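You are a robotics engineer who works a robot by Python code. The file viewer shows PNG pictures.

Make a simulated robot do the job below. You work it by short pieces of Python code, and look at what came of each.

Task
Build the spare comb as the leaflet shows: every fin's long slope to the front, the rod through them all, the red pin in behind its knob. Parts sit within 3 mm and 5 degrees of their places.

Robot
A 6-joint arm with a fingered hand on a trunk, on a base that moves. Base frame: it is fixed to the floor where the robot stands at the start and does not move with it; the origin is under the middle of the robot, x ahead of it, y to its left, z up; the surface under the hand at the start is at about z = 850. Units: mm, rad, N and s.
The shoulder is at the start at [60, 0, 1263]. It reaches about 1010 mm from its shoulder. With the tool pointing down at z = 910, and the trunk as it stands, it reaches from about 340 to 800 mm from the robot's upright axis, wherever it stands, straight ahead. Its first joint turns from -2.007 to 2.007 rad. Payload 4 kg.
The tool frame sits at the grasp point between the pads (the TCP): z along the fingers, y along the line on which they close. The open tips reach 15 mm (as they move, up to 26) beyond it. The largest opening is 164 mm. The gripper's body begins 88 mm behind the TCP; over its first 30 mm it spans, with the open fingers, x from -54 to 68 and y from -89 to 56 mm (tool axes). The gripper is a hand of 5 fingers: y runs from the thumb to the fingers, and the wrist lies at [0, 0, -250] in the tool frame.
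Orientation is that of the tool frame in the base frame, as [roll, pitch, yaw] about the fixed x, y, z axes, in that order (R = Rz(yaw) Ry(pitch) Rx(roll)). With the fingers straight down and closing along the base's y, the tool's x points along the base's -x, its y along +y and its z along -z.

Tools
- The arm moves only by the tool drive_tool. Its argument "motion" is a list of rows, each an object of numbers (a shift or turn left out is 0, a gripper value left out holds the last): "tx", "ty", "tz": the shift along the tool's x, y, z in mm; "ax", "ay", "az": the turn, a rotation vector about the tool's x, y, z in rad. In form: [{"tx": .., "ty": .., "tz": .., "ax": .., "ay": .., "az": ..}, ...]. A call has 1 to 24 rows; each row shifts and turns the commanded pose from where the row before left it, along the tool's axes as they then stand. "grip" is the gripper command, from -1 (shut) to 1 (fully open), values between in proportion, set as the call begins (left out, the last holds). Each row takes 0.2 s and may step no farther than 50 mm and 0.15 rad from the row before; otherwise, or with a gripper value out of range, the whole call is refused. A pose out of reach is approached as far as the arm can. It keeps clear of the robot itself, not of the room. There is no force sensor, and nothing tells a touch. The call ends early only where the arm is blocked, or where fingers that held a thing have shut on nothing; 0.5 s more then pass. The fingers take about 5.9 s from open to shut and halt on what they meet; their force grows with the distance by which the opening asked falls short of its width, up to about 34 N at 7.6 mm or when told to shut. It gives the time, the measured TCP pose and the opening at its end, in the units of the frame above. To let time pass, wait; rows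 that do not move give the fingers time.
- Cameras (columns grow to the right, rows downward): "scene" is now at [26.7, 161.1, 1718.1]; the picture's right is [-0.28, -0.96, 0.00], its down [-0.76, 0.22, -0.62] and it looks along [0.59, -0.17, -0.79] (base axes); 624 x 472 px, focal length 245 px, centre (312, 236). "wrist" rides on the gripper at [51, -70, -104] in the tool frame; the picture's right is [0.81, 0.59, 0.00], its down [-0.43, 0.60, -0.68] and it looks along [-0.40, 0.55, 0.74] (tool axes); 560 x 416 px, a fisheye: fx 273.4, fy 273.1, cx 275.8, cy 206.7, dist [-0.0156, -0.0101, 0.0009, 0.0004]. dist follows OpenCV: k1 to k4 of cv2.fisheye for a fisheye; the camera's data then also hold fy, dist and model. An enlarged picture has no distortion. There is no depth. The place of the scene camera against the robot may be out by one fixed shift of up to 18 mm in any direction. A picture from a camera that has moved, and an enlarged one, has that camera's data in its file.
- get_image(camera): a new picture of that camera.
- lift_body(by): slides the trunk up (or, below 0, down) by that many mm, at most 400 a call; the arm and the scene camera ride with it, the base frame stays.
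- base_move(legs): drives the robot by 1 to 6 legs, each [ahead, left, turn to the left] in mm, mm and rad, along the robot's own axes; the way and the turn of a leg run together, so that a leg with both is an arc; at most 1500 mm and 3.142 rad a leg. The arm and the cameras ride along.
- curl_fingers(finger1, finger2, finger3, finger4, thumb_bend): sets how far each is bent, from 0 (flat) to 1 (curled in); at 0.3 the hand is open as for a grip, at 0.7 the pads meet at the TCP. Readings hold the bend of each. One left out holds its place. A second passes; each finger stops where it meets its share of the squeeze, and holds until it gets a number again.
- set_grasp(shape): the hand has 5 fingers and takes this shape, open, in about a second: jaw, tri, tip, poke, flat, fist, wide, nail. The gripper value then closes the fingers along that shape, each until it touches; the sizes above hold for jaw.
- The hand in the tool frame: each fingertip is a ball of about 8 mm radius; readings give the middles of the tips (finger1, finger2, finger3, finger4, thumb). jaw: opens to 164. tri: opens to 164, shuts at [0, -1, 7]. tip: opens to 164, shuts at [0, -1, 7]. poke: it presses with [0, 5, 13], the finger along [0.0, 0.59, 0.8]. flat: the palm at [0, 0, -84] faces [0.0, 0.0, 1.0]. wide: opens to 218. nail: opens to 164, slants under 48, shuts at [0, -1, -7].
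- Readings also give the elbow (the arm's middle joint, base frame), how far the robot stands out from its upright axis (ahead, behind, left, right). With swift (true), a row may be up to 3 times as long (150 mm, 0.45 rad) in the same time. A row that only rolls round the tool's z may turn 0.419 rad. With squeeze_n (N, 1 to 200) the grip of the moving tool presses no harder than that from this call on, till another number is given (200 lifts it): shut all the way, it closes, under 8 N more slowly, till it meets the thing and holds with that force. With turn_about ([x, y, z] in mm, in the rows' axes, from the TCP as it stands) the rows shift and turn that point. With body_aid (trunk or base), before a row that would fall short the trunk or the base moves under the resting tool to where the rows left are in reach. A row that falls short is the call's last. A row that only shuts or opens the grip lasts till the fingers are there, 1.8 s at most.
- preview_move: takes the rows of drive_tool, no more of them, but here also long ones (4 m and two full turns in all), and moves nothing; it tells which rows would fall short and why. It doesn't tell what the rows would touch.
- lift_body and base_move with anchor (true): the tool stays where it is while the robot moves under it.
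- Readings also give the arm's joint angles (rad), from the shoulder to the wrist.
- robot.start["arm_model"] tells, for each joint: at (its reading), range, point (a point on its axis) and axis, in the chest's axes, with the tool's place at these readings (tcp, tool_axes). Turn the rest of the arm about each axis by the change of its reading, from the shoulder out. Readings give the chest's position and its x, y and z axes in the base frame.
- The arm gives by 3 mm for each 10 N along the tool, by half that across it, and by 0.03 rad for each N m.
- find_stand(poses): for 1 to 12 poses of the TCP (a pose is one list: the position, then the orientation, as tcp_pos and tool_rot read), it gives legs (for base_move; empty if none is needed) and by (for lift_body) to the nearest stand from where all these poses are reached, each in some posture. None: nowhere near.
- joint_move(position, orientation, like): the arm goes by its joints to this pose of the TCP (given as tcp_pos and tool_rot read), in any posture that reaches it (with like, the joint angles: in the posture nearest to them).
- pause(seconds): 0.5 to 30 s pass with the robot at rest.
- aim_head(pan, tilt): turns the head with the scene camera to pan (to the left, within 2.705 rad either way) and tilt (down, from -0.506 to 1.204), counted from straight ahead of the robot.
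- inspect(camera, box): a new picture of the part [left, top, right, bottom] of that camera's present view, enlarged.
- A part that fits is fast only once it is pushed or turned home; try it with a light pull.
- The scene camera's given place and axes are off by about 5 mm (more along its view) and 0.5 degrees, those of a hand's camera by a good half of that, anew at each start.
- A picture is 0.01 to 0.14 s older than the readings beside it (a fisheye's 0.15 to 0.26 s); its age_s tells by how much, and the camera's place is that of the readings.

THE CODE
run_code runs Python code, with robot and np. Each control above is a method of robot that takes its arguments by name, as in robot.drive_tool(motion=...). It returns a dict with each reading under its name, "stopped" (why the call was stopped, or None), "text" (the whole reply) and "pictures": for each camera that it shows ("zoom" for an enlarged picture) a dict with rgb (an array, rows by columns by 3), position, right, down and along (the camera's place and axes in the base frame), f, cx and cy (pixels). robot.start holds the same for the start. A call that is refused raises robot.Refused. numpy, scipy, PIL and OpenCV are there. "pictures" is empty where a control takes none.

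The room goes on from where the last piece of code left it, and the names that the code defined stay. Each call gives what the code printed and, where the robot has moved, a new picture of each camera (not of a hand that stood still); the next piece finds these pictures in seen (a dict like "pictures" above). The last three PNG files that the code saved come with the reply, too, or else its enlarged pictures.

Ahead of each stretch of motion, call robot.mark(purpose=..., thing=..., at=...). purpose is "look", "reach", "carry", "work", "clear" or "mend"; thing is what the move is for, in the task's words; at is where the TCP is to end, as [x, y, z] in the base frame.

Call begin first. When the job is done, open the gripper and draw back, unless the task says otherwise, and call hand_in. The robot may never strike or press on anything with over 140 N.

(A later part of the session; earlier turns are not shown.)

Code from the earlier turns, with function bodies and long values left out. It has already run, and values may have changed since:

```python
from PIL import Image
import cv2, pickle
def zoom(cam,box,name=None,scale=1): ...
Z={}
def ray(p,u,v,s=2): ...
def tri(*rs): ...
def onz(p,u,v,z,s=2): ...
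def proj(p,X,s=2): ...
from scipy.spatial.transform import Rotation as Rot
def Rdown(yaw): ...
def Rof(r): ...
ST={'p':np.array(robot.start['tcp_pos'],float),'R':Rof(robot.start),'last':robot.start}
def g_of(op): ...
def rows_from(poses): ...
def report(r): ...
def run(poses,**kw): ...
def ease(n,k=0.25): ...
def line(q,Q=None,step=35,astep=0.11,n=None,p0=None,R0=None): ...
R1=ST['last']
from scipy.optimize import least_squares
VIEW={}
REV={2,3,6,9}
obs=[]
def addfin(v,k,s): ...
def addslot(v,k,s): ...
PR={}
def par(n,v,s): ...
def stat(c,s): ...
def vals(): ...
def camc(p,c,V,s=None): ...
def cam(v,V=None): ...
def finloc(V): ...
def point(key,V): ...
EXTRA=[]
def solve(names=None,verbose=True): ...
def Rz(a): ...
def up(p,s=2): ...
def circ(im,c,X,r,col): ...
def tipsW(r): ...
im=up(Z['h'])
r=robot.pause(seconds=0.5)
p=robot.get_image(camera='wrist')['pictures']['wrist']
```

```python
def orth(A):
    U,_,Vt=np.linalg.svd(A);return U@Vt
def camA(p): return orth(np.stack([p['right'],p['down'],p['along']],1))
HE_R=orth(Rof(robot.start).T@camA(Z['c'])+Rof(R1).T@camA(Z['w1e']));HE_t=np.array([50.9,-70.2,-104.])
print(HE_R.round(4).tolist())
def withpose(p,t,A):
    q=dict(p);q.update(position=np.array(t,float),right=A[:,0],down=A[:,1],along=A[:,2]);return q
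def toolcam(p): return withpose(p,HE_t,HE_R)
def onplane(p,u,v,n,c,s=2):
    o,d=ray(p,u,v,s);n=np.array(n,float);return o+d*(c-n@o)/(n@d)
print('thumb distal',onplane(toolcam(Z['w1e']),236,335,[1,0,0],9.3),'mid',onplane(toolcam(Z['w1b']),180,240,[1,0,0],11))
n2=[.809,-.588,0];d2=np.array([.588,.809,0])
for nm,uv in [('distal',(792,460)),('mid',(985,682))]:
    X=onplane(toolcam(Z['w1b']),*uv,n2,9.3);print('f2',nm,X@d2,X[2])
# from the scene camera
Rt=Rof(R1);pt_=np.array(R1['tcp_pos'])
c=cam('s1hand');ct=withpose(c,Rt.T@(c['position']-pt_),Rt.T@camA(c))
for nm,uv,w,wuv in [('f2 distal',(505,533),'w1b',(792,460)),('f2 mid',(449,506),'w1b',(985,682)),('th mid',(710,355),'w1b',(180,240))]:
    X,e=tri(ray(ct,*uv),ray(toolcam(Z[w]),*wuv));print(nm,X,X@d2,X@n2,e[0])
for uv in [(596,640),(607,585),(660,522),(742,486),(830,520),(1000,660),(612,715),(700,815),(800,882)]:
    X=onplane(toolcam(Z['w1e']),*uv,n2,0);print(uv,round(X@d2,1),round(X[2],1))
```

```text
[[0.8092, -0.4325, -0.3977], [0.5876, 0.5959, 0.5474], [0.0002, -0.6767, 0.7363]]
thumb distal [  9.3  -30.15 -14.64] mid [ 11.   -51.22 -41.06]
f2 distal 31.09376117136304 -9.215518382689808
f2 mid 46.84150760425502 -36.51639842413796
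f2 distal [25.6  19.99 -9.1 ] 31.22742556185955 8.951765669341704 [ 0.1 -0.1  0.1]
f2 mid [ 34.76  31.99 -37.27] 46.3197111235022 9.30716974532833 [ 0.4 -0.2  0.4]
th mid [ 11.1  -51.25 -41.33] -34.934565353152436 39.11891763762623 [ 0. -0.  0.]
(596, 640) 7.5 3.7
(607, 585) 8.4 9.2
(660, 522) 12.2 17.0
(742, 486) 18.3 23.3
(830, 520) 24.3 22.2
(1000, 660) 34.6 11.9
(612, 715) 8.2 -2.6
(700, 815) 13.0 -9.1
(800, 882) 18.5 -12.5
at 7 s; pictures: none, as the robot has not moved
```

```python
par('cham',[1.5,1.5,2],[2,2,2])
_point0=point
def point(key,V):
    if key[0]=='low':
        _,k,s,e=key;x,y,z,yaw,pt,L,w=V['comb'];ca,cb,ch=V['cham']
        return np.array([x,y,z])+Rz(yaw)@np.array([(L/2+ca)*(1 if e=='B' else -1),-(k-1)*pt+(w/2-cb)*(1 if s=='L' else -1),-ch])
    return _point0(key,V)
for v,k,n,a,b in [('w1c',1,'RB',581,367),('w1c',1,'LB',597,459),('w1c',2,'LB',517,7),('w0a',10,'LB',351,778),('w0a',10,'LF',785,360),('w0a',9,'LB',511,938),('w0a',9,'LF',936,563),('w0a',8,'LB',653,1080),('w0a',8,'LF',1072,745)]:
    obs.append((v,('low',k,n[0],n[1]),a,b))
par('wrist',np.zeros(6),[.3,.3,.3,.005,.005,.005])
for s in (0,1): par('st_wrist%d'%s,np.zeros(6),[.8,.8,.8,.002,.002,.002])
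par('st_scene0',np.zeros(6),[.8,.8,.8,.002,.002,.002])
solve()
def crop(v,box,name,s=3):
    im=Image.fromarray(up(Z[v])).crop(box);im.resize((im.width*s,im.height*s),Image.BICUBIC).save(name)
crop('w0a',(220,660,560,1000),'a.png');crop('w0a',(650,260,990,600),'b.png')
```

```text
wrist [-0.0111, 0.0032, 0.0018, 0.0013, 0.0034, 0.0021] +- [0.2999, 0.2999, 0.2999, 0.0018, 0.0023, 0.0023]
scene [6.3202, 7.9279, -4.4793, -0.0029, -0.0021, -0.0033] +- [2.0981, 1.6498, 2.8759, 0.0023, 0.0027, 0.0028]
shape [81.8181, 6.8388, 28.4201, 34.1769, 64.3, -5.0766, 34.7674] +- [0.2971, 0.045, 0.1467, 0.2606, 0.243, 0.0568, 0.1334]
comb [483.7067, 180.8044, 905.1655, 0.1101, 34.0181, 81.4911, 11.4673] +- [0.9179, 1.1033, 1.1924, 0.0026, 0.1164, 0.2857, 0.075]
rackz [870.3784] +- [1.2964]
fin1 [650.2392, 217.0194, 0.1064, 0.0056] +- [1.0496, 1.2493, 0.0034, 0.0029]
fin2 [654.0236, 181.4635, 0.1078, 0.0032] +- [1.0012, 1.16, 0.0032, 0.0022]
fin3 [657.8757, 145.8215, 0.11, 0.0023] +- [0.9596, 1.0855, 0.0031, 0.0022]
fin4 [662.0455, 110.5069, 0.1121, -0.0032] +- [0.9302, 1.033, 0.0045, 0.0046]
fin5 [666.0062, 74.86, 0.1082, -0.0017] +- [0.9063, 0.9825, 0.0044, 0.0047]
fin6 [669.7797, 39.1715, 0.1056, -0.0001] +- [0.8953, 0.9409, 0.0041, 0.0032]
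fin7 [673.9665, 3.5847, 0.1064, 0.0017] +- [0.8898, 0.937, 0.005, 0.0052]
fin8 [677.9691, -32.2156, 0.1061, 0.0057] +- [0.8961, 0.9314, 0.0051, 0.0052]
fin9 [681.4852, -67.8048, 0.1091, 0.0044] +- [0.9167, 0.9264, 0.004, 0.0037]
fin10 [685.6751, -103.2517, 0.109, 0.001] +- [0.9379, 0.965, 0.0051, 0.005]
st_scene0 [0.0272, 0.0334, -0.0196, -0.0001, -0.0001, -0.0002] +- [0.7986, 0.7988, 0.7985, 0.002, 0.002, 0.002]
st_wrist0 [0.0733, -1.2976, 0.6935, -0.0018, -0.0003, -0.0003] +- [0.7428, 0.9133, 0.8581, 0.0017, 0.0015, 0.0015]
st_scene1 [-0.0, -0.0, 0.0, 0.0, -0.0, 0.0] +- [0.25, 0.25, 0.25, 0.0007, 0.0007, 0.0007]
st_wrist1 [-0.1525, 1.3479, -0.6774, 0.0021, 0.0008, 0.0006] +- [0.7444, 0.917, 0.8596, 0.0018, 0.0016, 0.0015]
cham [0.1966, 1.9414, 2.7565] +- [0.0653, 0.0612, 0.174]
rms 1.2177923668825228
('w0b', ('slot', 6, 'L', 'B'), 145.0, 511.0) [-1.96 -4.66]
('e', ('slot', 9, 'L', 'B'), 606.0, 221.0) [-4.02 -2.17]
at 7 s; pictures: a.png, b.png
```

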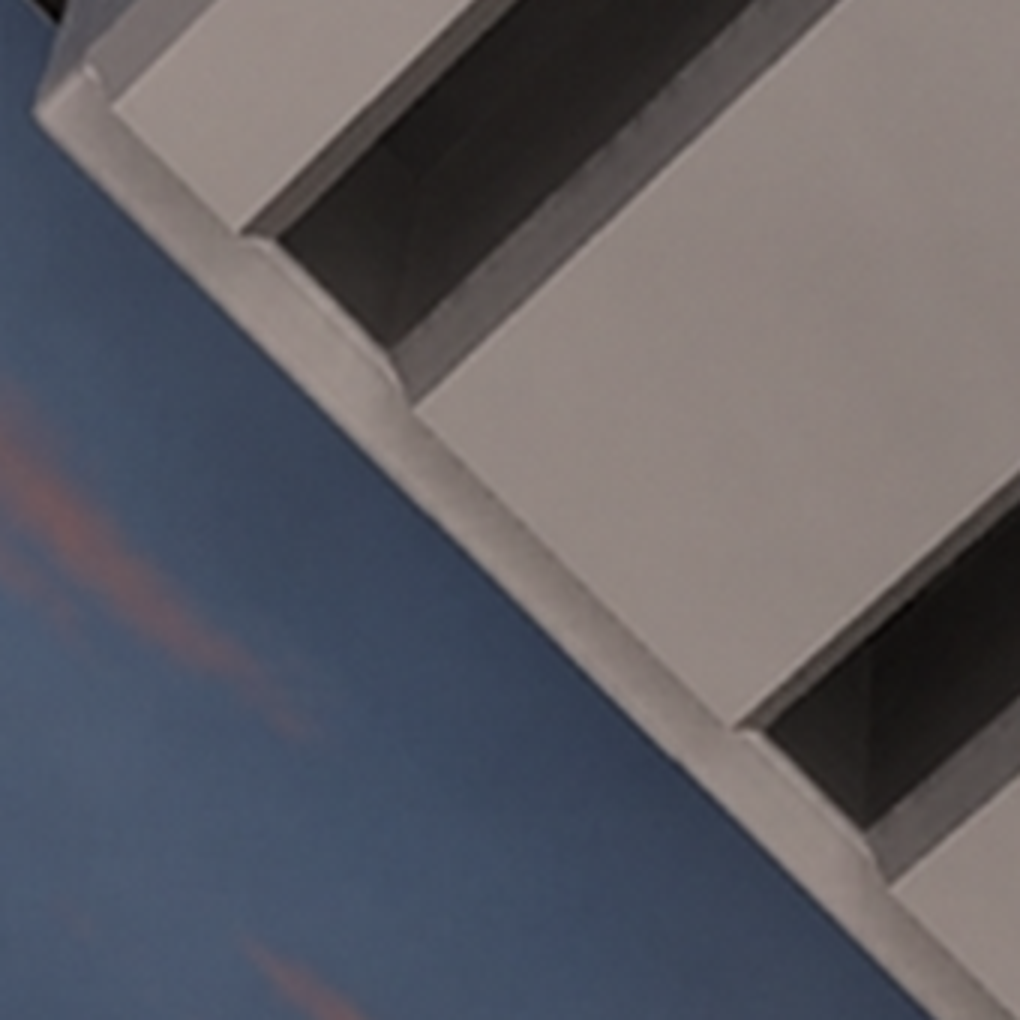

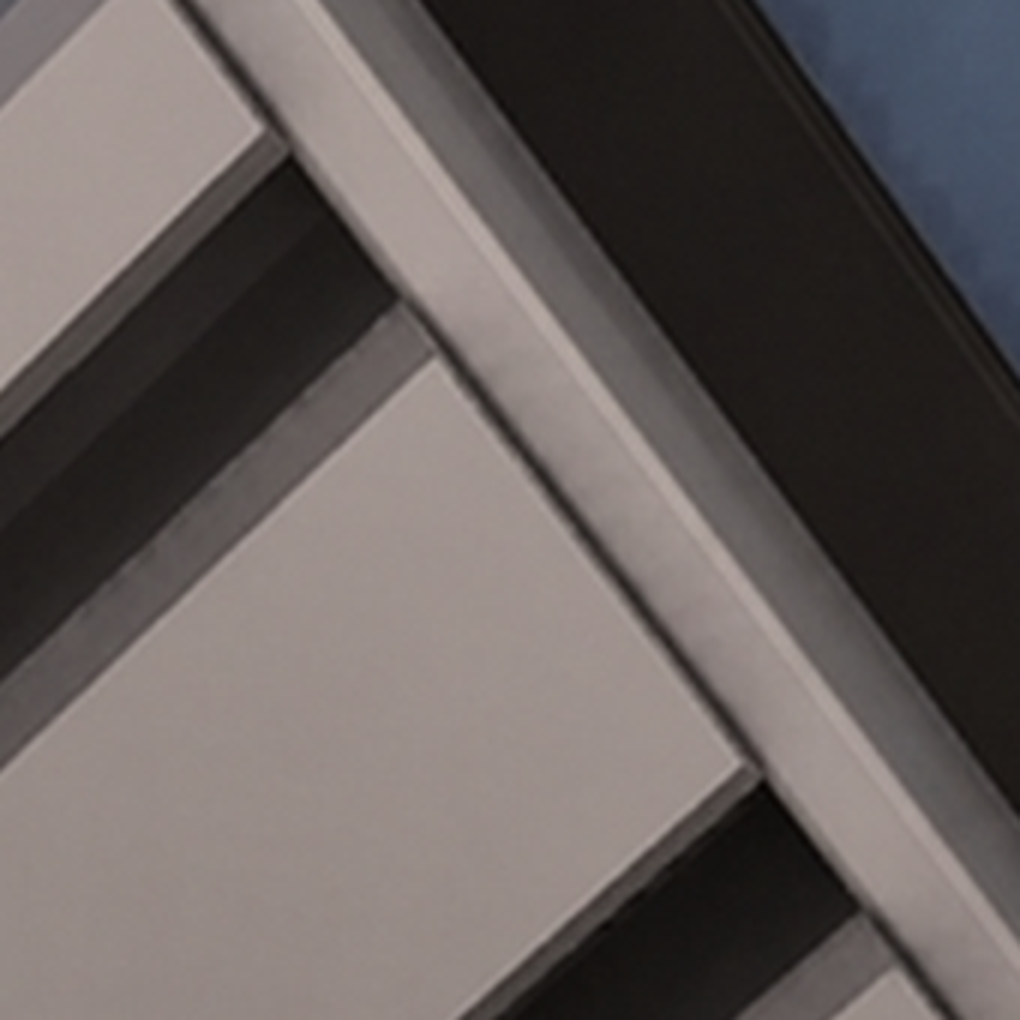

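```python
from scipy.ndimage import map_coordinates, gaussian_filter1d
from scipy.spatial import ConvexHull
par('shape',[81.8,6.85,28.4,34.2,64.3,-5,34.8,-40.9,40.9],[5]*9)
def finloc(V):
    W,t,h0,h1,H,u0,u1,s0,s1=V['shape']
    return {'B0':(-W/2,0),'S0':(s0,h0),'T0':(u0,H),'T1':(u1,H),'S1':(s1,h1),'B1':(W/2,0)},t
NM=['B0','S0','T0','T1','S1','B1']
FE=[((NM[i],s),(NM[(i+1)%6],s)) for i in range(6) for s in 'LR']+[((n,'L'),(n,'R')) for n in NM]
def hull(P): return np.unique(ConvexHull(np.array(P)).equations.round(6),axis=0)
def boxh(R,t,lo,hi): return hull([t+R@np.array([a,b,c]) for a in (lo[0],hi[0]) for b in (lo[1],hi[1]) for c in (lo[2],hi[2])])
def hidden(o,X,hulls,m=-0.12):
    D=X-o;h=np.zeros(len(X),bool)
    for E in hulls:
        num=-(E[:,:3]@o+E[:,3]-m);den=D@E[:,:3].T
        with np.errstate(divide='ignore',invalid='ignore'): t=num/den
        t0=np.where(den<0,t,-9).max(1);t1=np.where(den>0,t,9).min(1)
        h|=(t0<t1)&(t0<1)&(t1>0)
    return h
def handcaps(r):
    C=[];ft=np.array(r['fingertips'])
    for i,a in enumerate([-18,54,126,198,270]):
        d=np.array([np.cos(np.radians(a)),np.sin(np.radians(a)),0]);z=np.array([0,0,1.]);rt=ft[i]@d
        if rt>60: C.append((d*42-88*z,ft[i],13))
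        else:
            k=rt-17.3
            J=[(d*(51+.45*k)-41*z),(d*(30+.8*k)-14.6*z)] if i==4 else [(d*(46.5+.45*k)-37*z),(d*(31+.8*k)-9*z)]
            C+=[(d*42-88*z,J[0],14),(J[0],J[1],12.5),(J[1],ft[i],11.5)]
    return C
def hidcap(o,X,caps):
    h=np.zeros(len(X),bool);D=X-o;L=np.linalg.norm(D,axis=1);D=D/L[:,None]
    for a,b,r in caps:
        for s in np.linspace(0,1,14):
            c=a+(b-a)*s-o;t=np.clip(D@c,0,L);h|=np.linalg.norm(D*t[:,None]-c,axis=1)<r
    return h
def capsW(c,r):
    Rt=camA(c)@HE_R.T;t=c['position']-Rt@HE_t
    return [(t+Rt@a,t+Rt@b,q) for a,b,q in handcaps(r)]
def combhulls(V):
    x,y,z,yaw,pt,L,w=V['comb'];ca,cb,ch=V['cham'];R=Rz(yaw);t=np.array([x,y,z]);H=[]
    for k in range(0,11):
        b0=-(k-1)*pt-w/2;b1=-k*pt+w/2
        if k==0:b0=b1+8
        if k==10:b1=b0-8
        H.append(hull([t+R@np.array([a,b,c]) for a in (-L/2,L/2) for b,c in [(b0,0),(b1,0),(b0+cb,-ch),(b1-cb,-ch),(b0+cb,-30),(b1-cb,-30)]]))
    for s in (-1,1): H.append(boxh(R,t,(s*(L/2+ca),-9*pt-16,-30),(s*(L/2+5),16,-ch)))
    return H
def rackhull(V):
    return boxh(Rz(.11),np.array([*V['fin1'][:2],V['rackz'][0]]),(-29,-342,-15),(29,18,17.5))
def finhull(k,V): return hull([point(('fin',k,n,s),V) for n in NM for s in 'LR'])
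def gray(p):
    if 'g' not in p: p['g']=p['rgb'].astype(float)@np.array([.5,.4,.1])
    return p['g']
def measure(p,c,A,B,hulls,caps,rad=2.5,pol=None,thr=2.5,sp=7,others=()):
    # returns 2x pixel positions of edge points for 3D segment A-B
    if (A-c['position'])@c['along']<10 or (B-c['position'])@c['along']<10: return np.zeros((0,2))
    a,b=proj(c,A,1),proj(c,B,1);Lp=np.linalg.norm(b-a);n=int(min(Lp,2500)/sp)
    if Lp<9: return np.zeros((0,2))
    s=np.linspace(4.5/Lp,1-4.5/Lp,n) if n>1 else np.array([.5])
    X=A+(B-A)*s[:,None];U=proj(c,X,1);G=gray(p);o=c['position']
    ok=(U[:,0]>8)&(U[:,1]>8)&(U[:,0]<G.shape[1]-8)&(U[:,1]<G.shape[0]-8)
    if not ok.any(): return np.zeros((0,2))
    X,U=X[ok],U[ok];ok=~hidden(o,X,hulls)&~hidcap(o,X,caps)&~hidden(o,X,others,1.2);U=U[ok]
    if not len(U): return np.zeros((0,2))
    T=(b-a)/Lp;N=np.array([-T[1],T[0]]);ds=np.arange(-rad-2,rad+2.01,.25);ts=np.arange(-2.5,2.6,1)
    P=U[:,None,None,:]+ds[None,:,None,None]*N+ts[None,None,:,None]*T
    I=map_coordinates(G,[P[...,1]-.5,P[...,0]-.5],order=1,mode='nearest').mean(2)
    g=gaussian_filter1d(I,2.4,axis=1,order=1,mode='nearest')*4
    if pol is None: g=np.abs(g)
    else: g=g*np.sign((proj(c,(A+B)/2+pol,1)-proj(c,(A+B)/2,1))@N)
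    out=[]
    for u,gg in zip(U,g):
        j=8+np.argmax(gg[8:-8])
        if gg[j]<thr or gg[j]<gg[j-1] or gg[j]<gg[j+1]: continue
        dd=ds[j]+.25*.5*(gg[j-1]-gg[j+1])/(gg[j-1]-2*gg[j]+gg[j+1]-1e-9)
        out.append((u+N*dd)*2)
    return np.array(out).reshape(-1,2)
def lres(c,A,B,U):
    o=c['position'];n=np.cross(A-o,B-o);l=np.array([n@c['right'],n@c['down'],n@c['along']])
    return (l[0]*(U[:,0]/2-c['cx'])+l[1]*(U[:,1]/2-c['cy'])+l[2]*c['f'])/np.hypot(l[0],l[1])*2
def combedges(V,ks=range(1,11)):
    R=Rz(V['comb'][3]);ea,eb=R[:,0],R[:,1];E=[]
    for k in ks:
        E+=[(('slot',k,'L','F'),('slot',k,'L','B'),eb),(('slot',k,'R','F'),('slot',k,'R','B'),-eb)]
        E+=[(('low',k,'L','F'),('low',k,'R','F'),-ea),(('low',k,'L','B'),('low',k,'R','B'),ea)]
        if k<10: E+=[(('slot',k,'R','F'),('slot',k+1,'L','F'),ea),(('slot',k,'R','B'),('slot',k+1,'L','B'),-ea)]
    return E
READ={0:robot.start,1:R1}
EOBS=[]
def gather(v,rad=2.5,fins=range(1,11)):
    V=vals();c=cam(v);caps=capsW(c,READ[VIEW[v][1]]) if VIEW[v][0]=='wrist' else []
    FH={k:finhull(k,V) for k in fins};CH=combhulls(V);out=[]
    for k in fins:
        for e0,e1 in FE:
            if e0[0][0]=='B' and e1[0][0]=='B' and e0[0]!=e1[0] : pass
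            if e0[0]=='T0' and e1[0]=='T0' and k not in REV: continue
            ka,kb=('fin',k,*e0),('fin',k,*e1)
            U=measure(Z[v],c,point(ka,V),point(kb,V),[FH[k]],caps,rad,thr=7,others=[FH[j] for j in fins if j!=k]+[rackhull(V)])
            if len(U): out.append((v,ka,kb,U))
    for ka,kb,pol in combedges(V):
        A,B=point(ka,V),point(kb,V)
        if ka[1]!=kb[1]:
            d=c['position']-A
            if -(d@pol)/d[2]<0.25: continue
        U=measure(Z[v],c,A,B,CH,caps,min(rad,2),pol,thr=4)
        if len(U): out.append((v,ka,kb,U))
    return out
def eres(V):
    C={v:cam(v,V) for v in {o[0] for o in EOBS}};PT={k:point(k,V) for k in {o[1] for o in EOBS}|{o[2] for o in EOBS}}
    return np.concatenate([lres(C[v],PT[a],PT[b],U)/(.5*max(1,np.sqrt(len(U)/3))) for v,a,b,U in EOBS])
import time
t0=time.time()
solve(verbose=False);print(PR['shape'][0])
EOBS=sum([gather(v) for v in ['w0a','w0b','w0c','w0d','w1a','w1c','w1d']],[])
EXTRA=[eres]
solve();print(time.time()-t0,np.std(eres(vals())))
def drawE(v,name):
    im=up(Z[v]);V=vals();c=cam(v)
    for vv,a,b,U in EOBS:
        if vv!=v: continue
        for u,e in zip(U,lres(c,point(a,V),point(b,V),U)): cv2.circle(im,(int(u[0]),int(u[1])),2,(0,255,0) if abs(e)<1.2 else (255,0,0),-1)
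    Image.fromarray(im).save(name)
drawE('w1a','a.png');drawE('w0a','b.png');drawE('w1d','c.png')
```

```text
rms 1.2140324976565617
('w0b', ('slot', 6, 'L', 'B'), 145.0, 511.0) [-1.93 -4.67]
[ 81.75   6.84  28.43  34.2   64.33  -5.02  34.83 -40.84  41.03]
wrist [-0.0087, 0.0024, 0.0021, -0.0014, 0.0014, 0.0005] +- [0.2999, 0.2999, 0.2999, 0.0014, 0.0021, 0.0022]
scene [5.9723, 6.7192, -5.5456, -0.0032, -0.002, -0.0024] +- [1.922, 1.4183, 2.8238, 0.0021, 0.0025, 0.0027]
shape [81.4109, 7.0679, 29.2015, 34.4875, 64.9964, -5.1483, 34.8065, -40.9787, 40.9574] +- [0.2764, 0.0252, 0.1151, 0.1868, 0.2263, 0.0304, 0.1191, 0.1394, 0.1404]
comb [484.7944, 181.2336, 905.2612, 0.1093, 34.0455, 81.9385, 11.6277] +- [0.8793, 1.06, 1.1787, 0.0025, 0.1143, 0.2813, 0.0428]
rackz [870.4216] +- [1.2699]
fin1 [651.0214, 217.3801, 0.1097, 0.0018] +- [1.011, 1.1774, 0.0026, 0.0009]
fin2 [654.8819, 181.7747, 0.1097, 0.0014] +- [0.9647, 1.0981, 0.0026, 0.0007]
fin3 [658.7616, 146.0863, 0.1097, 0.0021] +- [0.9251, 1.0279, 0.0025, 0.0009]
fin4 [662.8137, 110.5857, 0.109, -0.0003] +- [0.8933, 0.9686, 0.0026, 0.0008]
fin5 [666.7214, 75.3011, 0.1124, -0.0069] +- [0.8689, 0.9207, 0.0026, 0.0013]
fin6 [670.5032, 39.2958, 0.1108, -0.0003] +- [0.854, 0.8872, 0.0027, 0.0012]
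fin7 [674.5216, 3.7372, 0.1114, -0.0019] +- [0.8481, 0.8683, 0.0026, 0.0014]
fin8 [678.4262, -31.8854, 0.1118, -0.0017] +- [0.8517, 0.8649, 0.0026, 0.0011]
fin9 [682.1015, -67.58, 0.1114, -0.0003] +- [0.8644, 0.8782, 0.0026, 0.0008]
fin10 [686.355, -103.0718, 0.1084, -0.0012] +- [0.8864, 0.9144, 0.0034, 0.0014]
st_scene0 [0.0257, 0.0286, -0.0239, -0.0002, -0.0001, -0.0001] +- [0.7986, 0.7986, 0.7986, 0.002, 0.002, 0.002]
st_wrist0 [0.0539, -1.328, 0.7176, -0.0009, 0.0005, -0.0] +- [0.7368, 0.9079, 0.8621, 0.0014, 0.0014, 0.0014]
st_scene1 [-0.0, 0.0, -0.0, -0.0, -0.0, -0.0] +- [0.25, 0.25, 0.25, 0.0007, 0.0007, 0.0007]
st_wrist1 [-0.1317, 1.3602, -0.6979, 0.0007, -0.0003, 0.0001] +- [0.7376, 0.9083, 0.8626, 0.0014, 0.0014, 0.0014]
cham [0.2443, 2.0467, 2.5423] +- [0.0299, 0.0524, 0.0928]
rms 1.6337071623922674
('w0b', ('slot', 1, 'R', 'B'), 631.0, 993.0) [-6.48  1.45]
('w0b', ('slot', 1, 'L', 'B'), 660.0, 1023.0) [-6.43  0.71]
('w0b', ('slot', 2, 'R', 'B'), 540.0, 903.0) [-4.88  1.41]
('w0b', ('slot', 2, 'L', 'B'), 571.0, 934.0) [-4.6   1.92]
('w0b', ('slot', 3, 'R', 'B'), 443.0, 805.0) [-4.32  2.29]
('w0b', ('slot', 4, 'R', 'B'), 339.0, 701.0) [-4.65  1.21]
('w0b', ('slot', 4, 'L', 'B'), 375.0, 737.0) [-4.07  2.05]
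('w0b', ('slot', 5, 'R', 'B'), 226.0, 587.0) [-4.89  1.17]
('w0b', ('slot', 6, 'R', 'B'), 103.0, 461.0) [-5.23  2.95]
('e', ('slot', 10, 'L', 'B'), 761.0, 167.0) [-4.74 -2.55]
('e', ('slot', 9, 'L', 'B'), 606.0, 221.0) [-5.96 -2.95]
28.34947419166565 0.8518892035049569
at 7 s; pictures: a.png, b.png, c.png
```

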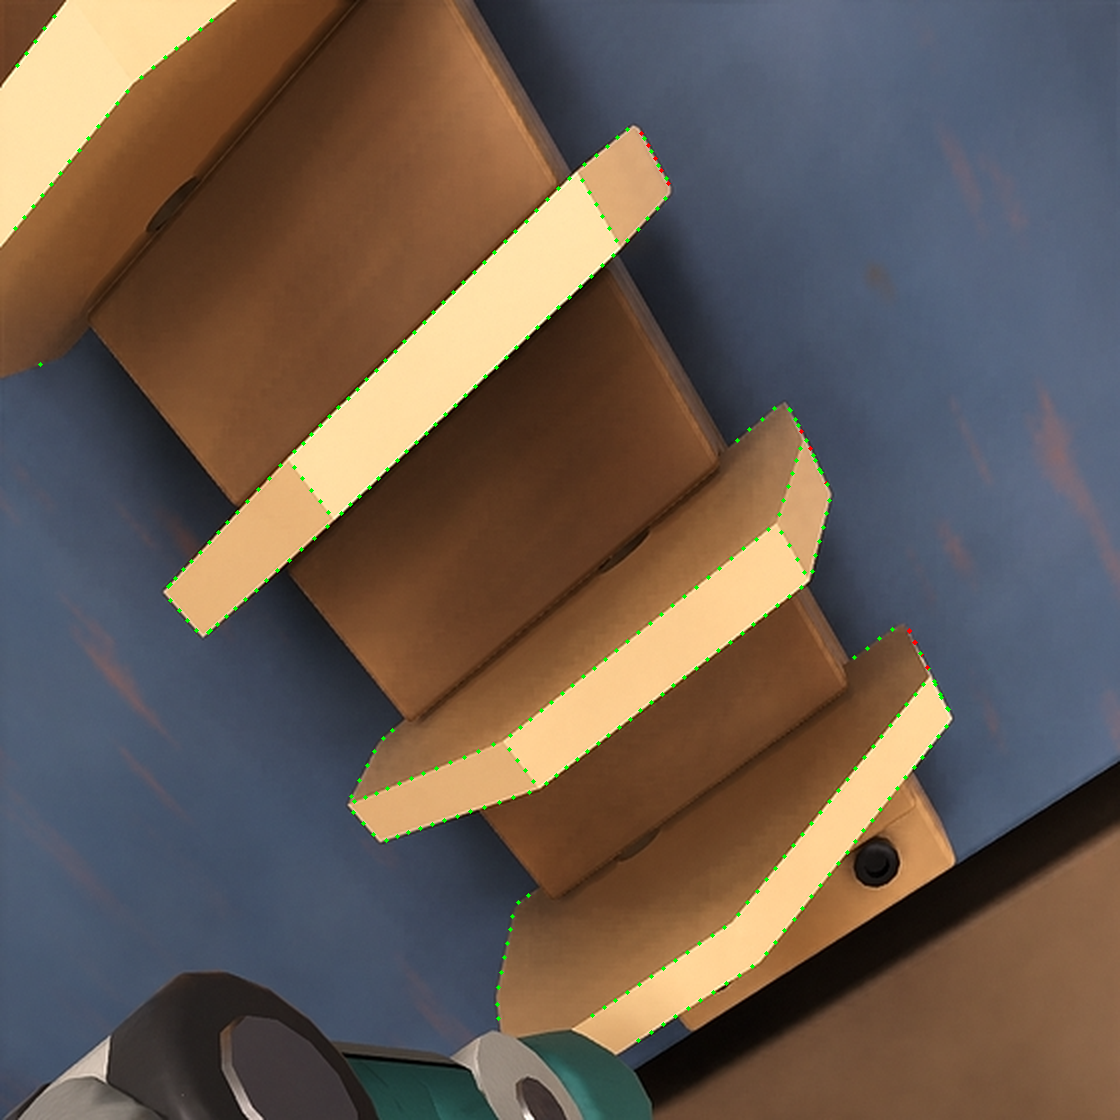

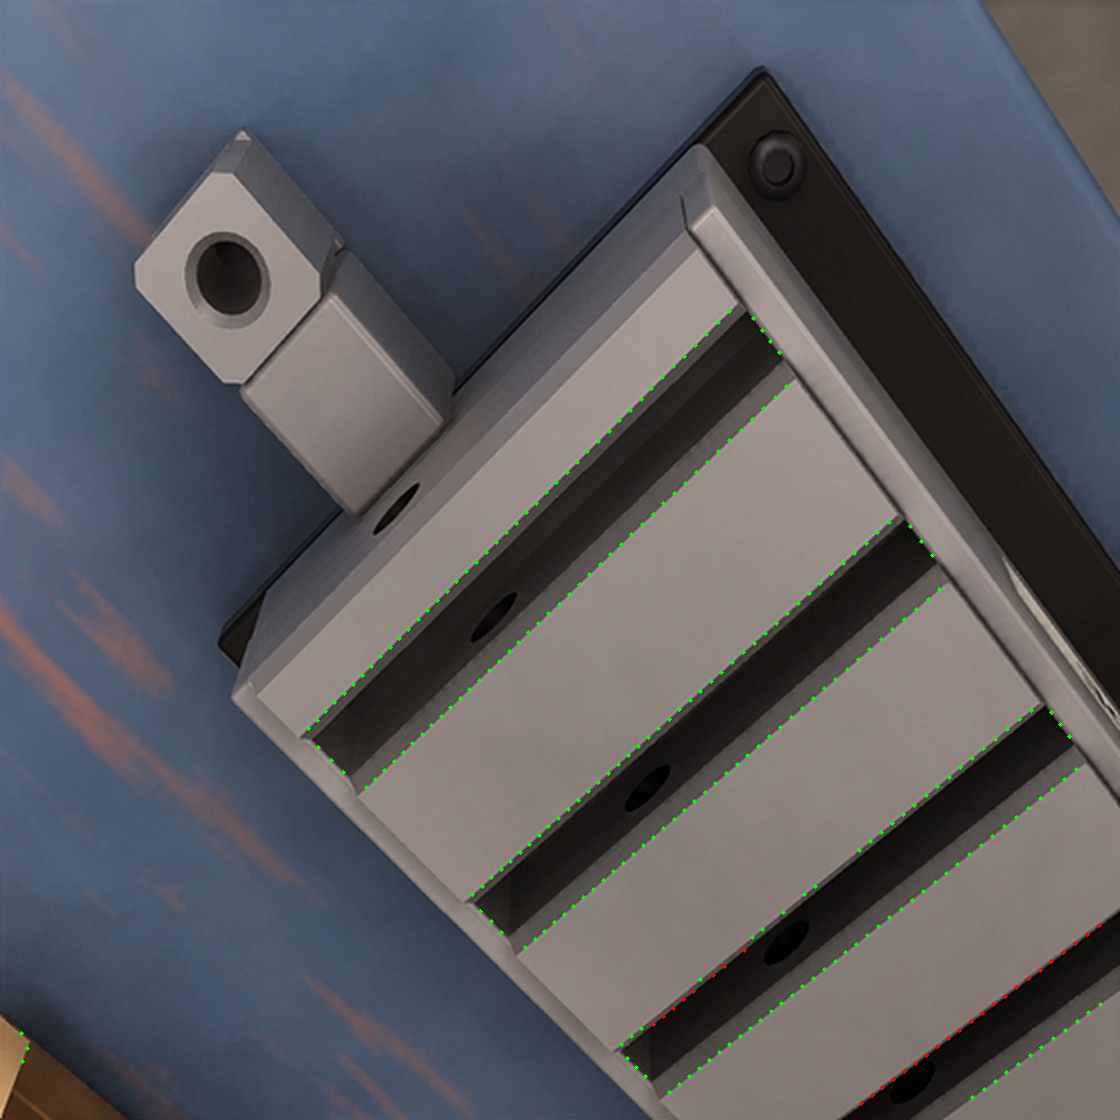

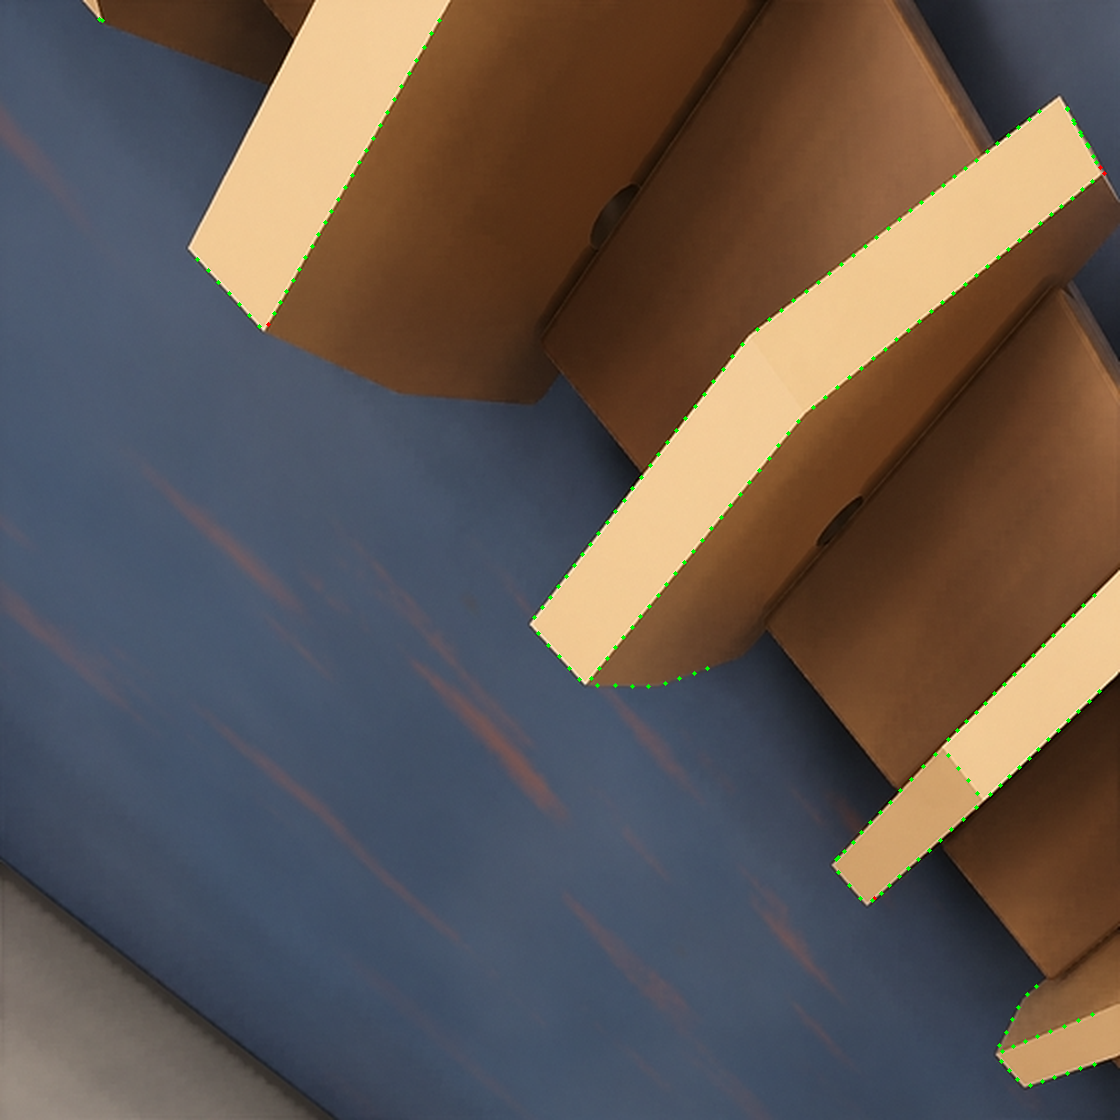

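```python
V=vals()
def tool_from_cam(c):
    Rt=camA(c)@HE_R.T;return c['position']-Rt@HE_t,Rt
OFF={}
def setoff(c):
    t,Rt=tool_from_cam(c);OFF['p']=t-ST['p'];OFF['R']=Rt@ST['R'].T
    print('tool seen',t,'off',OFF['p'],'rot off mrad',Rot.from_matrix(OFF['R']).as_rotvec()*1000)
setoff(cam('w1a'))
def cmd(p,R): return np.array(p)-OFF['p'],OFF['R'].T@R
GU,GD=12.,7.
def grasp_pose(k,side):
    x,y,yaw,_=V['fin%d'%k];yaw=.11
    R=Rdown(yaw-(np.pi if side=='B' else 0))
    c=np.array([x,y,V['rackz'][0]])+Rz(yaw)@np.array([-GU if k in REV else GU,0,65-GD])
    return c-R@np.array([0,-1.2,7]),R
def mvcam(c,d):
    return withpose(c,c['position']+d[:3],Rot.from_rotvec(d[3:]).as_matrix()@camA(c))
INRACK=list(range(1,11));PLACED={}
def finverts(Rf,tf):
    L,t=finloc(V);return {(n,s):tf+Rf@np.array([L[n][0],t/2*(1 if s=='L' else -1),L[n][1]]) for n in NM for s in 'LR'}
def world_edges(skip=()):
    E=[]
    for k in INRACK:
        if k in skip: continue
        for e0,e1 in FE:
            if e0[0]==e1[0]=='T0': continue
            E.append((point(('fin',k,*e0),V),point(('fin',k,*e1),V),None,('r',k)))
    for ka,kb,pol in combedges(V): E.append((point(ka,V),point(kb,V),pol,'end' if ka[1]!=kb[1] else ('top' if ka[0]=='slot' else 'rail')))
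    eb=Rz(V['comb'][3])[:,1]
    for k in range(1,11):
        for s,sg in (('L',1),('R',-1)): E.append((point(('low',k,s,'F'),V),point(('low',k,s,'B'),V),sg*eb,'low'))
    return E
def grads(p):
    if 'gx' not in p:
        G=cv2.GaussianBlur(gray(p),(0,0),1.0);p['gy'],p['gx']=np.gradient(G)
    return p['gx'],p['gy']
def locate(pics,r=None,held=None,skip=(),extra=(),draw=True):
    r=r or ST['last'];p0=pics[0]
    Rt=Rof(r);c0=withpose(p0,(p0['position']+np.array(r['tcp_pos'])+Rt@HE_t)/2,orth(camA(p0)+Rt@HE_R))
    E=world_edges(skip);CH=combhulls(V);FH={('r',k):finhull(k,V) for k in INRACK};PH=[hull(list(finverts(*PLACED[k]).values())) for k in PLACED]+[rackhull(V)]+list(extra)
    def ctx(c):
        t,Rt=tool_from_cam(c)
        return capsW(c,r),PH+([hull(list(finverts(Rt@held[0],t+Rt@held[1]).values()))] if held is not None else [])
    def occ(tag,oth): return ([FH[tag]],[FH[j] for j in FH if j!=tag and abs(j[1]-tag[1])<4]+oth) if tag in FH else (CH,oth)
    def usable(A,B,pol,tag,o):
        d=o-(A+B)/2
        if np.linalg.norm(d)>420: return False
        if tag=='end': return -(d@pol)/d[2]>0.25
        if tag=='top': return not (0.42<(d@pol)/d[2]<0.9)
        if tag=='low': return (d@pol)/d[2]<0.42
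        return True
    caps,oth=ctx(c0);o=c0['position'];E=[e for e in E if usable(*e,o)];S=[]
    for p in pics:
        c=withpose(p,o,camA(c0));Xs=[];Ns=[];Ab=[]
        for A,B,pol,tag in E:
            if min((A-o)@c['along'],(B-o)@c['along'])<10: continue
            n=max(4,int(np.linalg.norm(B-A)/5));X=A+(B-A)*((np.arange(n)+.5)/n)[:,None];U=proj(c,X,1)
            ok=(U>15).all(1)&(U<np.array(p['rgb'].shape[1::-1])-15).all(1)
            if not ok.any(): continue
            X=X[ok];h,ot=occ(tag,oth);X=X[~hidden(o,X,h)&~hidden(o,X,ot,2)&~hidcap(o,X,caps)]
            if not len(X): continue
            T=proj(c,B,1)-proj(c,A,1);N=np.array([-T[1],T[0]])/np.linalg.norm(T)
            if pol is not None: N=N*np.sign((proj(c,X[0]+pol,1)-proj(c,X[0],1))@N)
            Xs.append(X);Ns+=[N]*len(X);Ab+=[pol is None]*len(X)
        if Xs: S.append((p,c,np.concatenate(Xs),np.array(Ns),np.array(Ab)))
    gr=np.array([[a,b,z] for a in np.arange(-4,4.1,.33) for b in np.arange(-4,4.1,.33) for z in np.arange(-3,3.1,1.)]);sc=np.zeros(len(gr))
    for p,c,X,N,Ab in S:
        gx,gy=grads(p);U=proj(c,X[None]-gr[:,None],1)-.5
        g=map_coordinates(gx,[U[...,1],U[...,0]],order=1)*N[:,0]+map_coordinates(gy,[U[...,1],U[...,0]],order=1)*N[:,1]
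        sc+=np.sqrt(np.clip(np.where(Ab,np.abs(g),g),0,30)).sum(1)
    d=np.r_[gr[np.argmax(sc)],0,0,0]
    for rad in (3,2.5,1.75):
        c=mvcam(c0,d);caps,oth=ctx(c);M=[]
        for i,p in enumerate(pics):
            ci=withpose(p,c['position'],camA(c))
            for A,B,pol,tag in E:
                h,ot=occ(tag,oth);U=measure(p,ci,A,B,h,caps,rad,pol,thr=7 if pol is None else 4,others=ot)
                if len(U): M.append((i,A,B,U))
        def f(d):
            c=mvcam(c0,d);A_=camA(c);C=[withpose(p,c['position'],A_) for p in pics]
            return np.concatenate([lres(C[i],A,B,U)/(.6*max(1,np.sqrt(len(U)/3))) for i,A,B,U in M]+[d/np.array([1.2,1.2,1.2,.003,.003,.003])])
        s=least_squares(f,d,x_scale=[1,1,1,.005,.005,.005],loss='cauchy',f_scale=1);d=s.x
    c=mvcam(c0,d);sd=np.sqrt(np.diag(np.linalg.inv(s.jac.T@s.jac)))
    ee=np.concatenate([lres(withpose(pics[i],c['position'],camA(c)),A,B,U) for i,A,B,U in M])
    print('locate: d',d[:3],d[3:]*1000,'sd',sd[:3],'n',len(ee),'good',np.mean(abs(ee)<1.5).round(2))
    for i,p in enumerate(pics):
        ci=withpose(p,c['position'],camA(c));p['c']=ci
        if 'im' not in p: p['im']=up(p)
        for j,A,B,U in M:
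            if j==i:
                for u,e in zip(U,lres(ci,A,B,U)): cv2.circle(p['im'],(int(u[0]),int(u[1])),2,(0,255,0) if abs(e)<1.5 else (255,0,0),-1)
    return c
def show(pics):
    for p,n in zip(pics,'abc'): Image.fromarray(p['im'] if 'im' in p else up(p)).save(n+'.png')
t0=time.time()
c=locate([Z['w1a'],Z['w1d']],R1);setoff(c);print(time.time()-t0)
gp,gR=grasp_pose(1,'A');print(gp)
q,Q=cmd(gp,gR)
robot.mark(purpose='reach',thing='first fin',at=gp.tolist())
def bez(pts,Q=None,n=8,k=0.3,rwin=(0,1),rv=None):
    pts=np.array([ST['p']]+list(pts),float);t=np.linspace(0,1,400)[:,None,None];P=np.broadcast_to(pts,(400,)+pts.shape)
    while P.shape[1]>1: P=P[:,:-1]*(1-t)+P[:,1:]*t
    P=P[:,0];L=np.r_[0,np.cumsum(np.linalg.norm(np.diff(P,axis=0),axis=1))];L/=L[-1]
    R=ST['R'];Q=R if Q is None else Q;rv=Rot.from_matrix(Q@R.T).as_rotvec()
    return [(np.array([np.interp(s,L,P[:,j]) for j in range(3)]),Rot.from_rotvec(rv*np.clip((s-rwin[0])/(rwin[1]-rwin[0]),0,1)).as_matrix()@R) for s in ease(n,k)]
r=run(bez([q+[0,0,40],q+[0,0,20]],Q,n=4),grip=g_of(15))
pics=[zoom('wrist',[170,50,400,260]),zoom('wrist',[90,0,290,140])]
c=locate(pics);setoff(c);show(pics);print(r['fingertips'])
```

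```text
tool seen [ 658.03  217.34 1000.91] off [-1.97 -0.66  0.91] rot off mrad [-1.99 -0.6  -0.32]
locate: d [ 0.25 -0.11  0.48] [ 0.98 -0.49 -0.19] sd [0.1  0.06 0.04] n 609 good 0.99
tool seen [ 657.94  217.33 1000.88] off [-2.06 -0.67  0.88] rot off mrad [-1.92 -1.33 -0.16]
2.346705436706543
[662.82 219.89 935.42]
t 8.1 tcp [662.9, 220.8, 955.1] err [-1.97  0.24  0.56] rot err mrad [-1.85  1.7  -1.57] open 14.8 stopped None
locate: d [-0.89 -2.02  1.6 ] [ 4.67 -1.86 -1.14] sd [0.1  0.06 0.04] n 527 good 0.98
tool seen [662.38 218.91 957.39] off [-2.5  -1.65  2.85] rot off mrad [ 2.35 -0.38 -1.79]
[[111.3, -36.0, -8.5], [8.9, 13.3, 6.4], [-9.1, 13.4, 6.9], [-111.1, -35.4, -9.1], [0.3, -16.8, 6.8]]
at 8 s; pictures: scene, wrist, a.png, b.png
```

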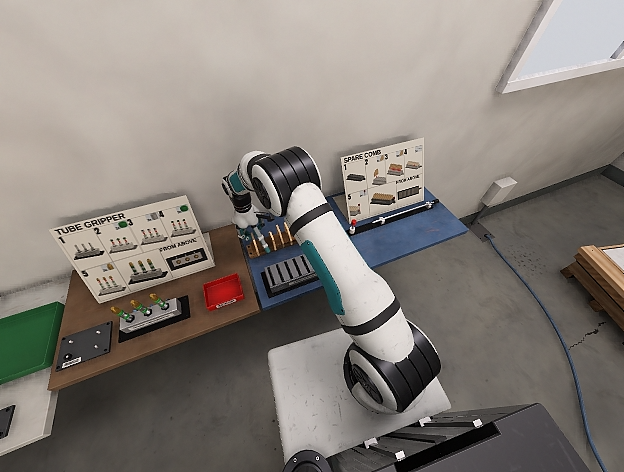

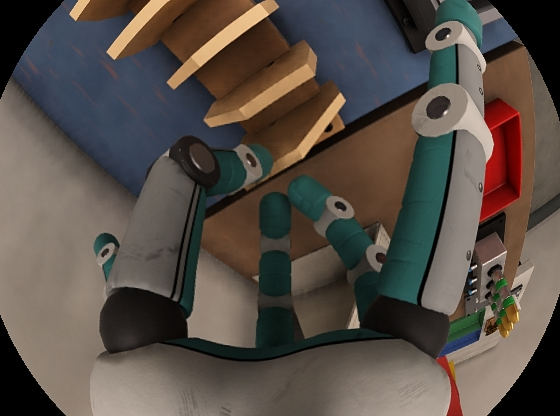

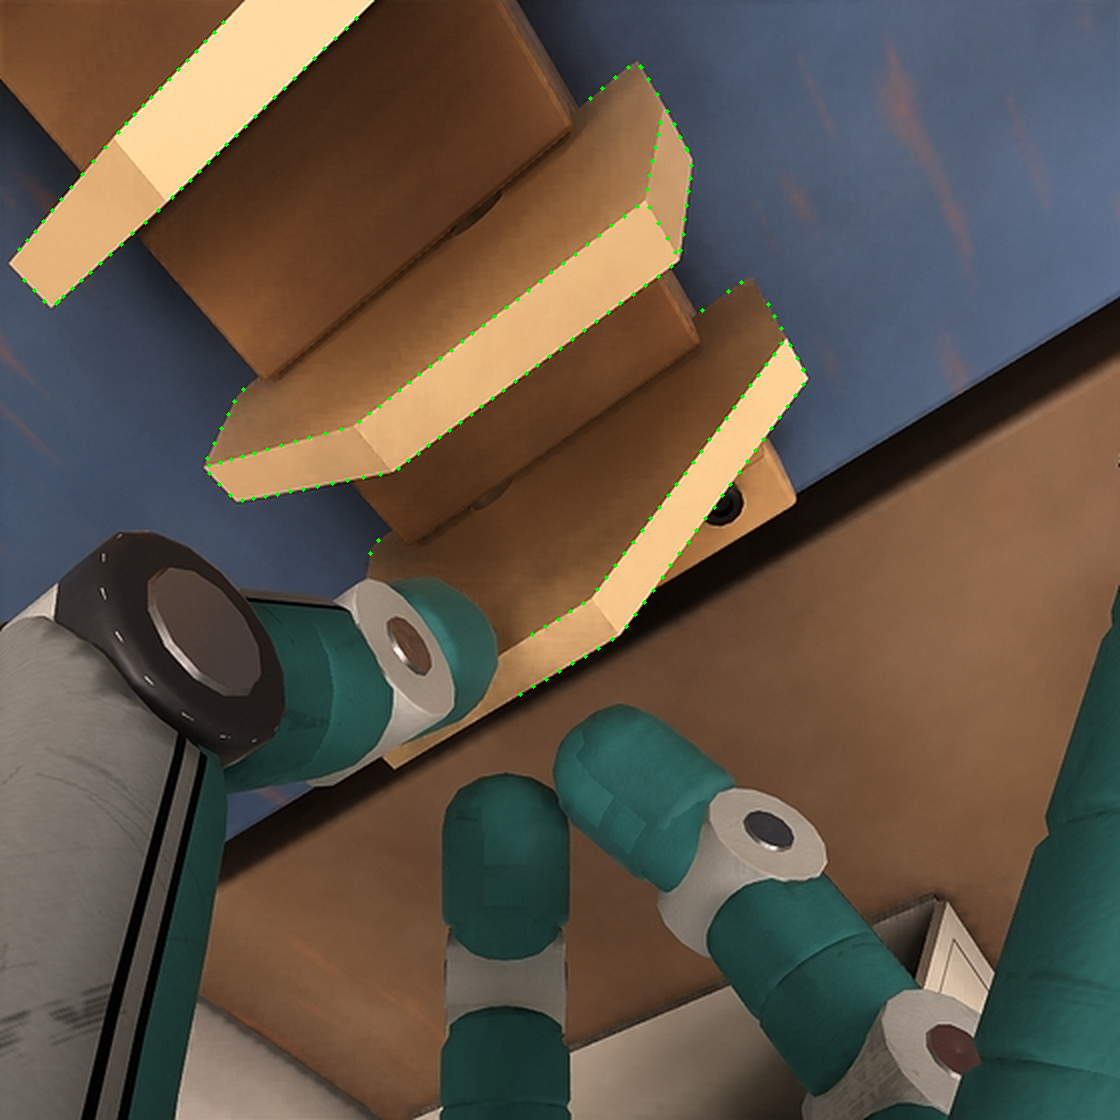

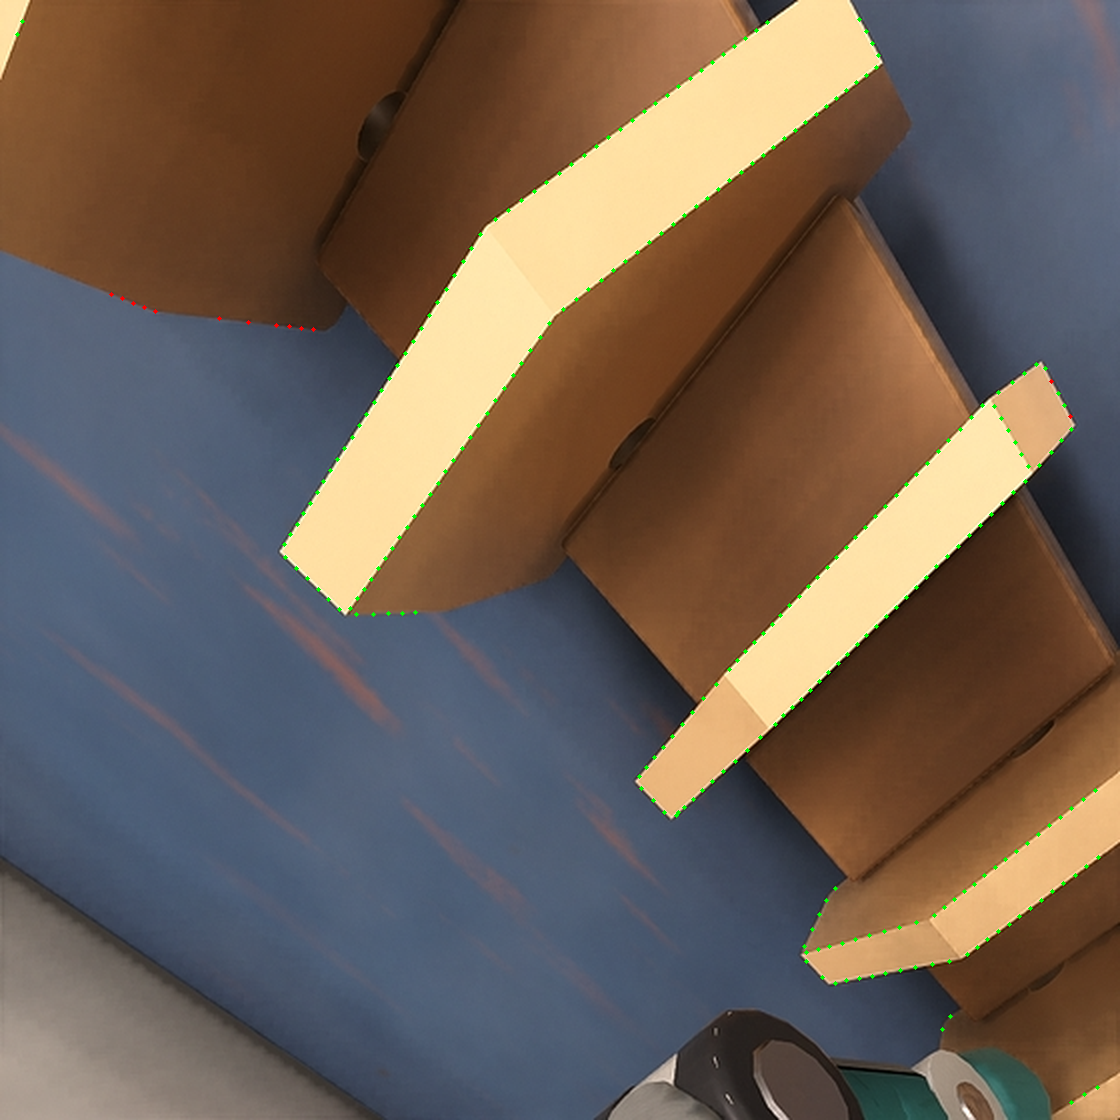

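```python
pics2=[zoom('wrist',[170,50,400,260]),zoom('wrist',[90,0,290,140])]
print(pics[0]['position'],pics[1]['position'],pics2[0]['position'],pics[0]['age_s'],pics2[0]['age_s'])
c=locate(pics2);setoff(c)
for p in pics: 
    c1=locate([p]);print(tool_from_cam(c1)[0])
```

```text
[ 620.5  144.9 1059.8] [ 620.5  144.9 1059.8] [ 620.5  144.9 1059.8] 0.228 0.228
locate: d [-0.88 -2.02  1.6 ] [ 4.66 -1.75 -1.21] sd [0.11 0.06 0.04] n 523 good 0.98
tool seen [662.38 218.91 957.39] off [-2.49 -1.65  2.85] rot off mrad [ 2.34 -0.28 -1.85]
locate: d [-0.76 -1.96  1.68] [ 4.14 -1.1  -0.97] sd [0.14 0.09 0.08] n 240 good 1.0
[662.42 218.93 957.4 ]
locate: d [-0.94 -2.04  1.57] [ 4.76 -2.1  -1.04] sd [0.16 0.09 0.06] n 286 good 0.96
[662.35 218.9  957.38]
at 8 s; pictures: 039_zoom.png, 040_zoom.png
```

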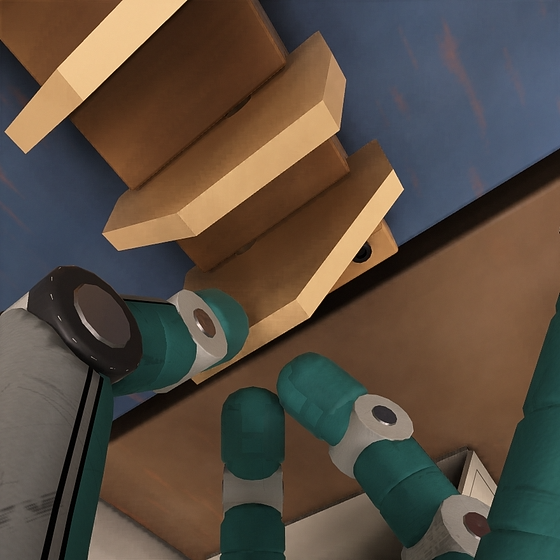

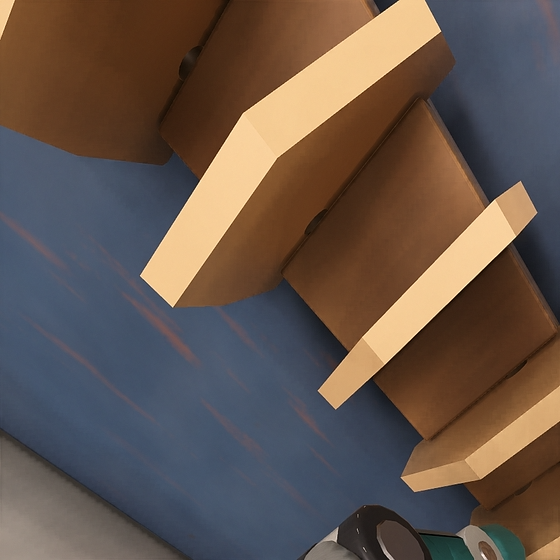

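```python
r=robot.pause(seconds=0.5);ST['last']=r;report(r)
pics=[zoom('wrist',[170,50,400,260]),zoom('wrist',[90,0,290,140])]
c=locate(pics);setoff(c);print(pics[0]['position'],r['fingertips'])
Image.fromarray(pics[0]['rgb'][:8,:8]).save('a.png')
```

```text
t 8.6 tcp [662.6, 220.8, 955.3] err [-2.27  0.24  0.76] rot err mrad [-1.63 -0.29 -1.57] open 14.8 stopped None
locate: d [-0.41 -1.38  0.48] [1.02 0.04 1.83] sd [0.1  0.06 0.04] n 519 good 0.98
tool seen [662.13 219.32 956.1 ] off [-2.74 -1.24  1.56] rot off mrad [-1.03  0.09  1.19]
[ 620.1  144.9 1059.9] [[111.3, -36.0, -8.5], [8.9, 13.3, 6.4], [-9.1, 13.4, 6.9], [-111.1, -35.4, -9.1], [0.3, -16.8, 6.8]]
at 9 s; pictures: scene, wrist, a.png
```

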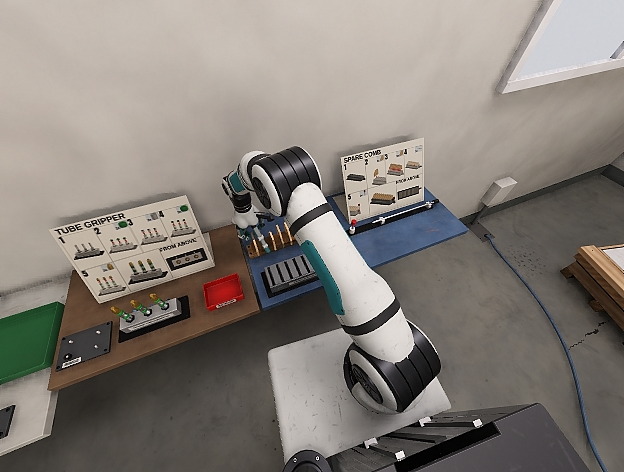

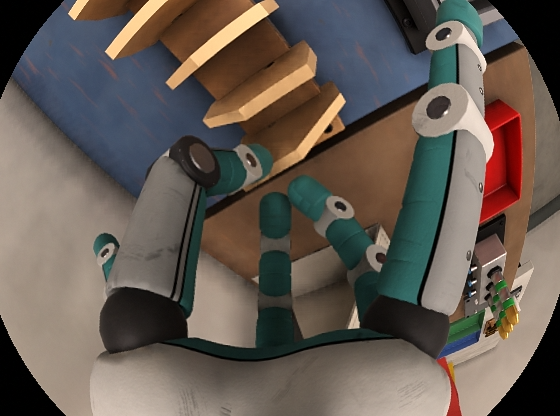

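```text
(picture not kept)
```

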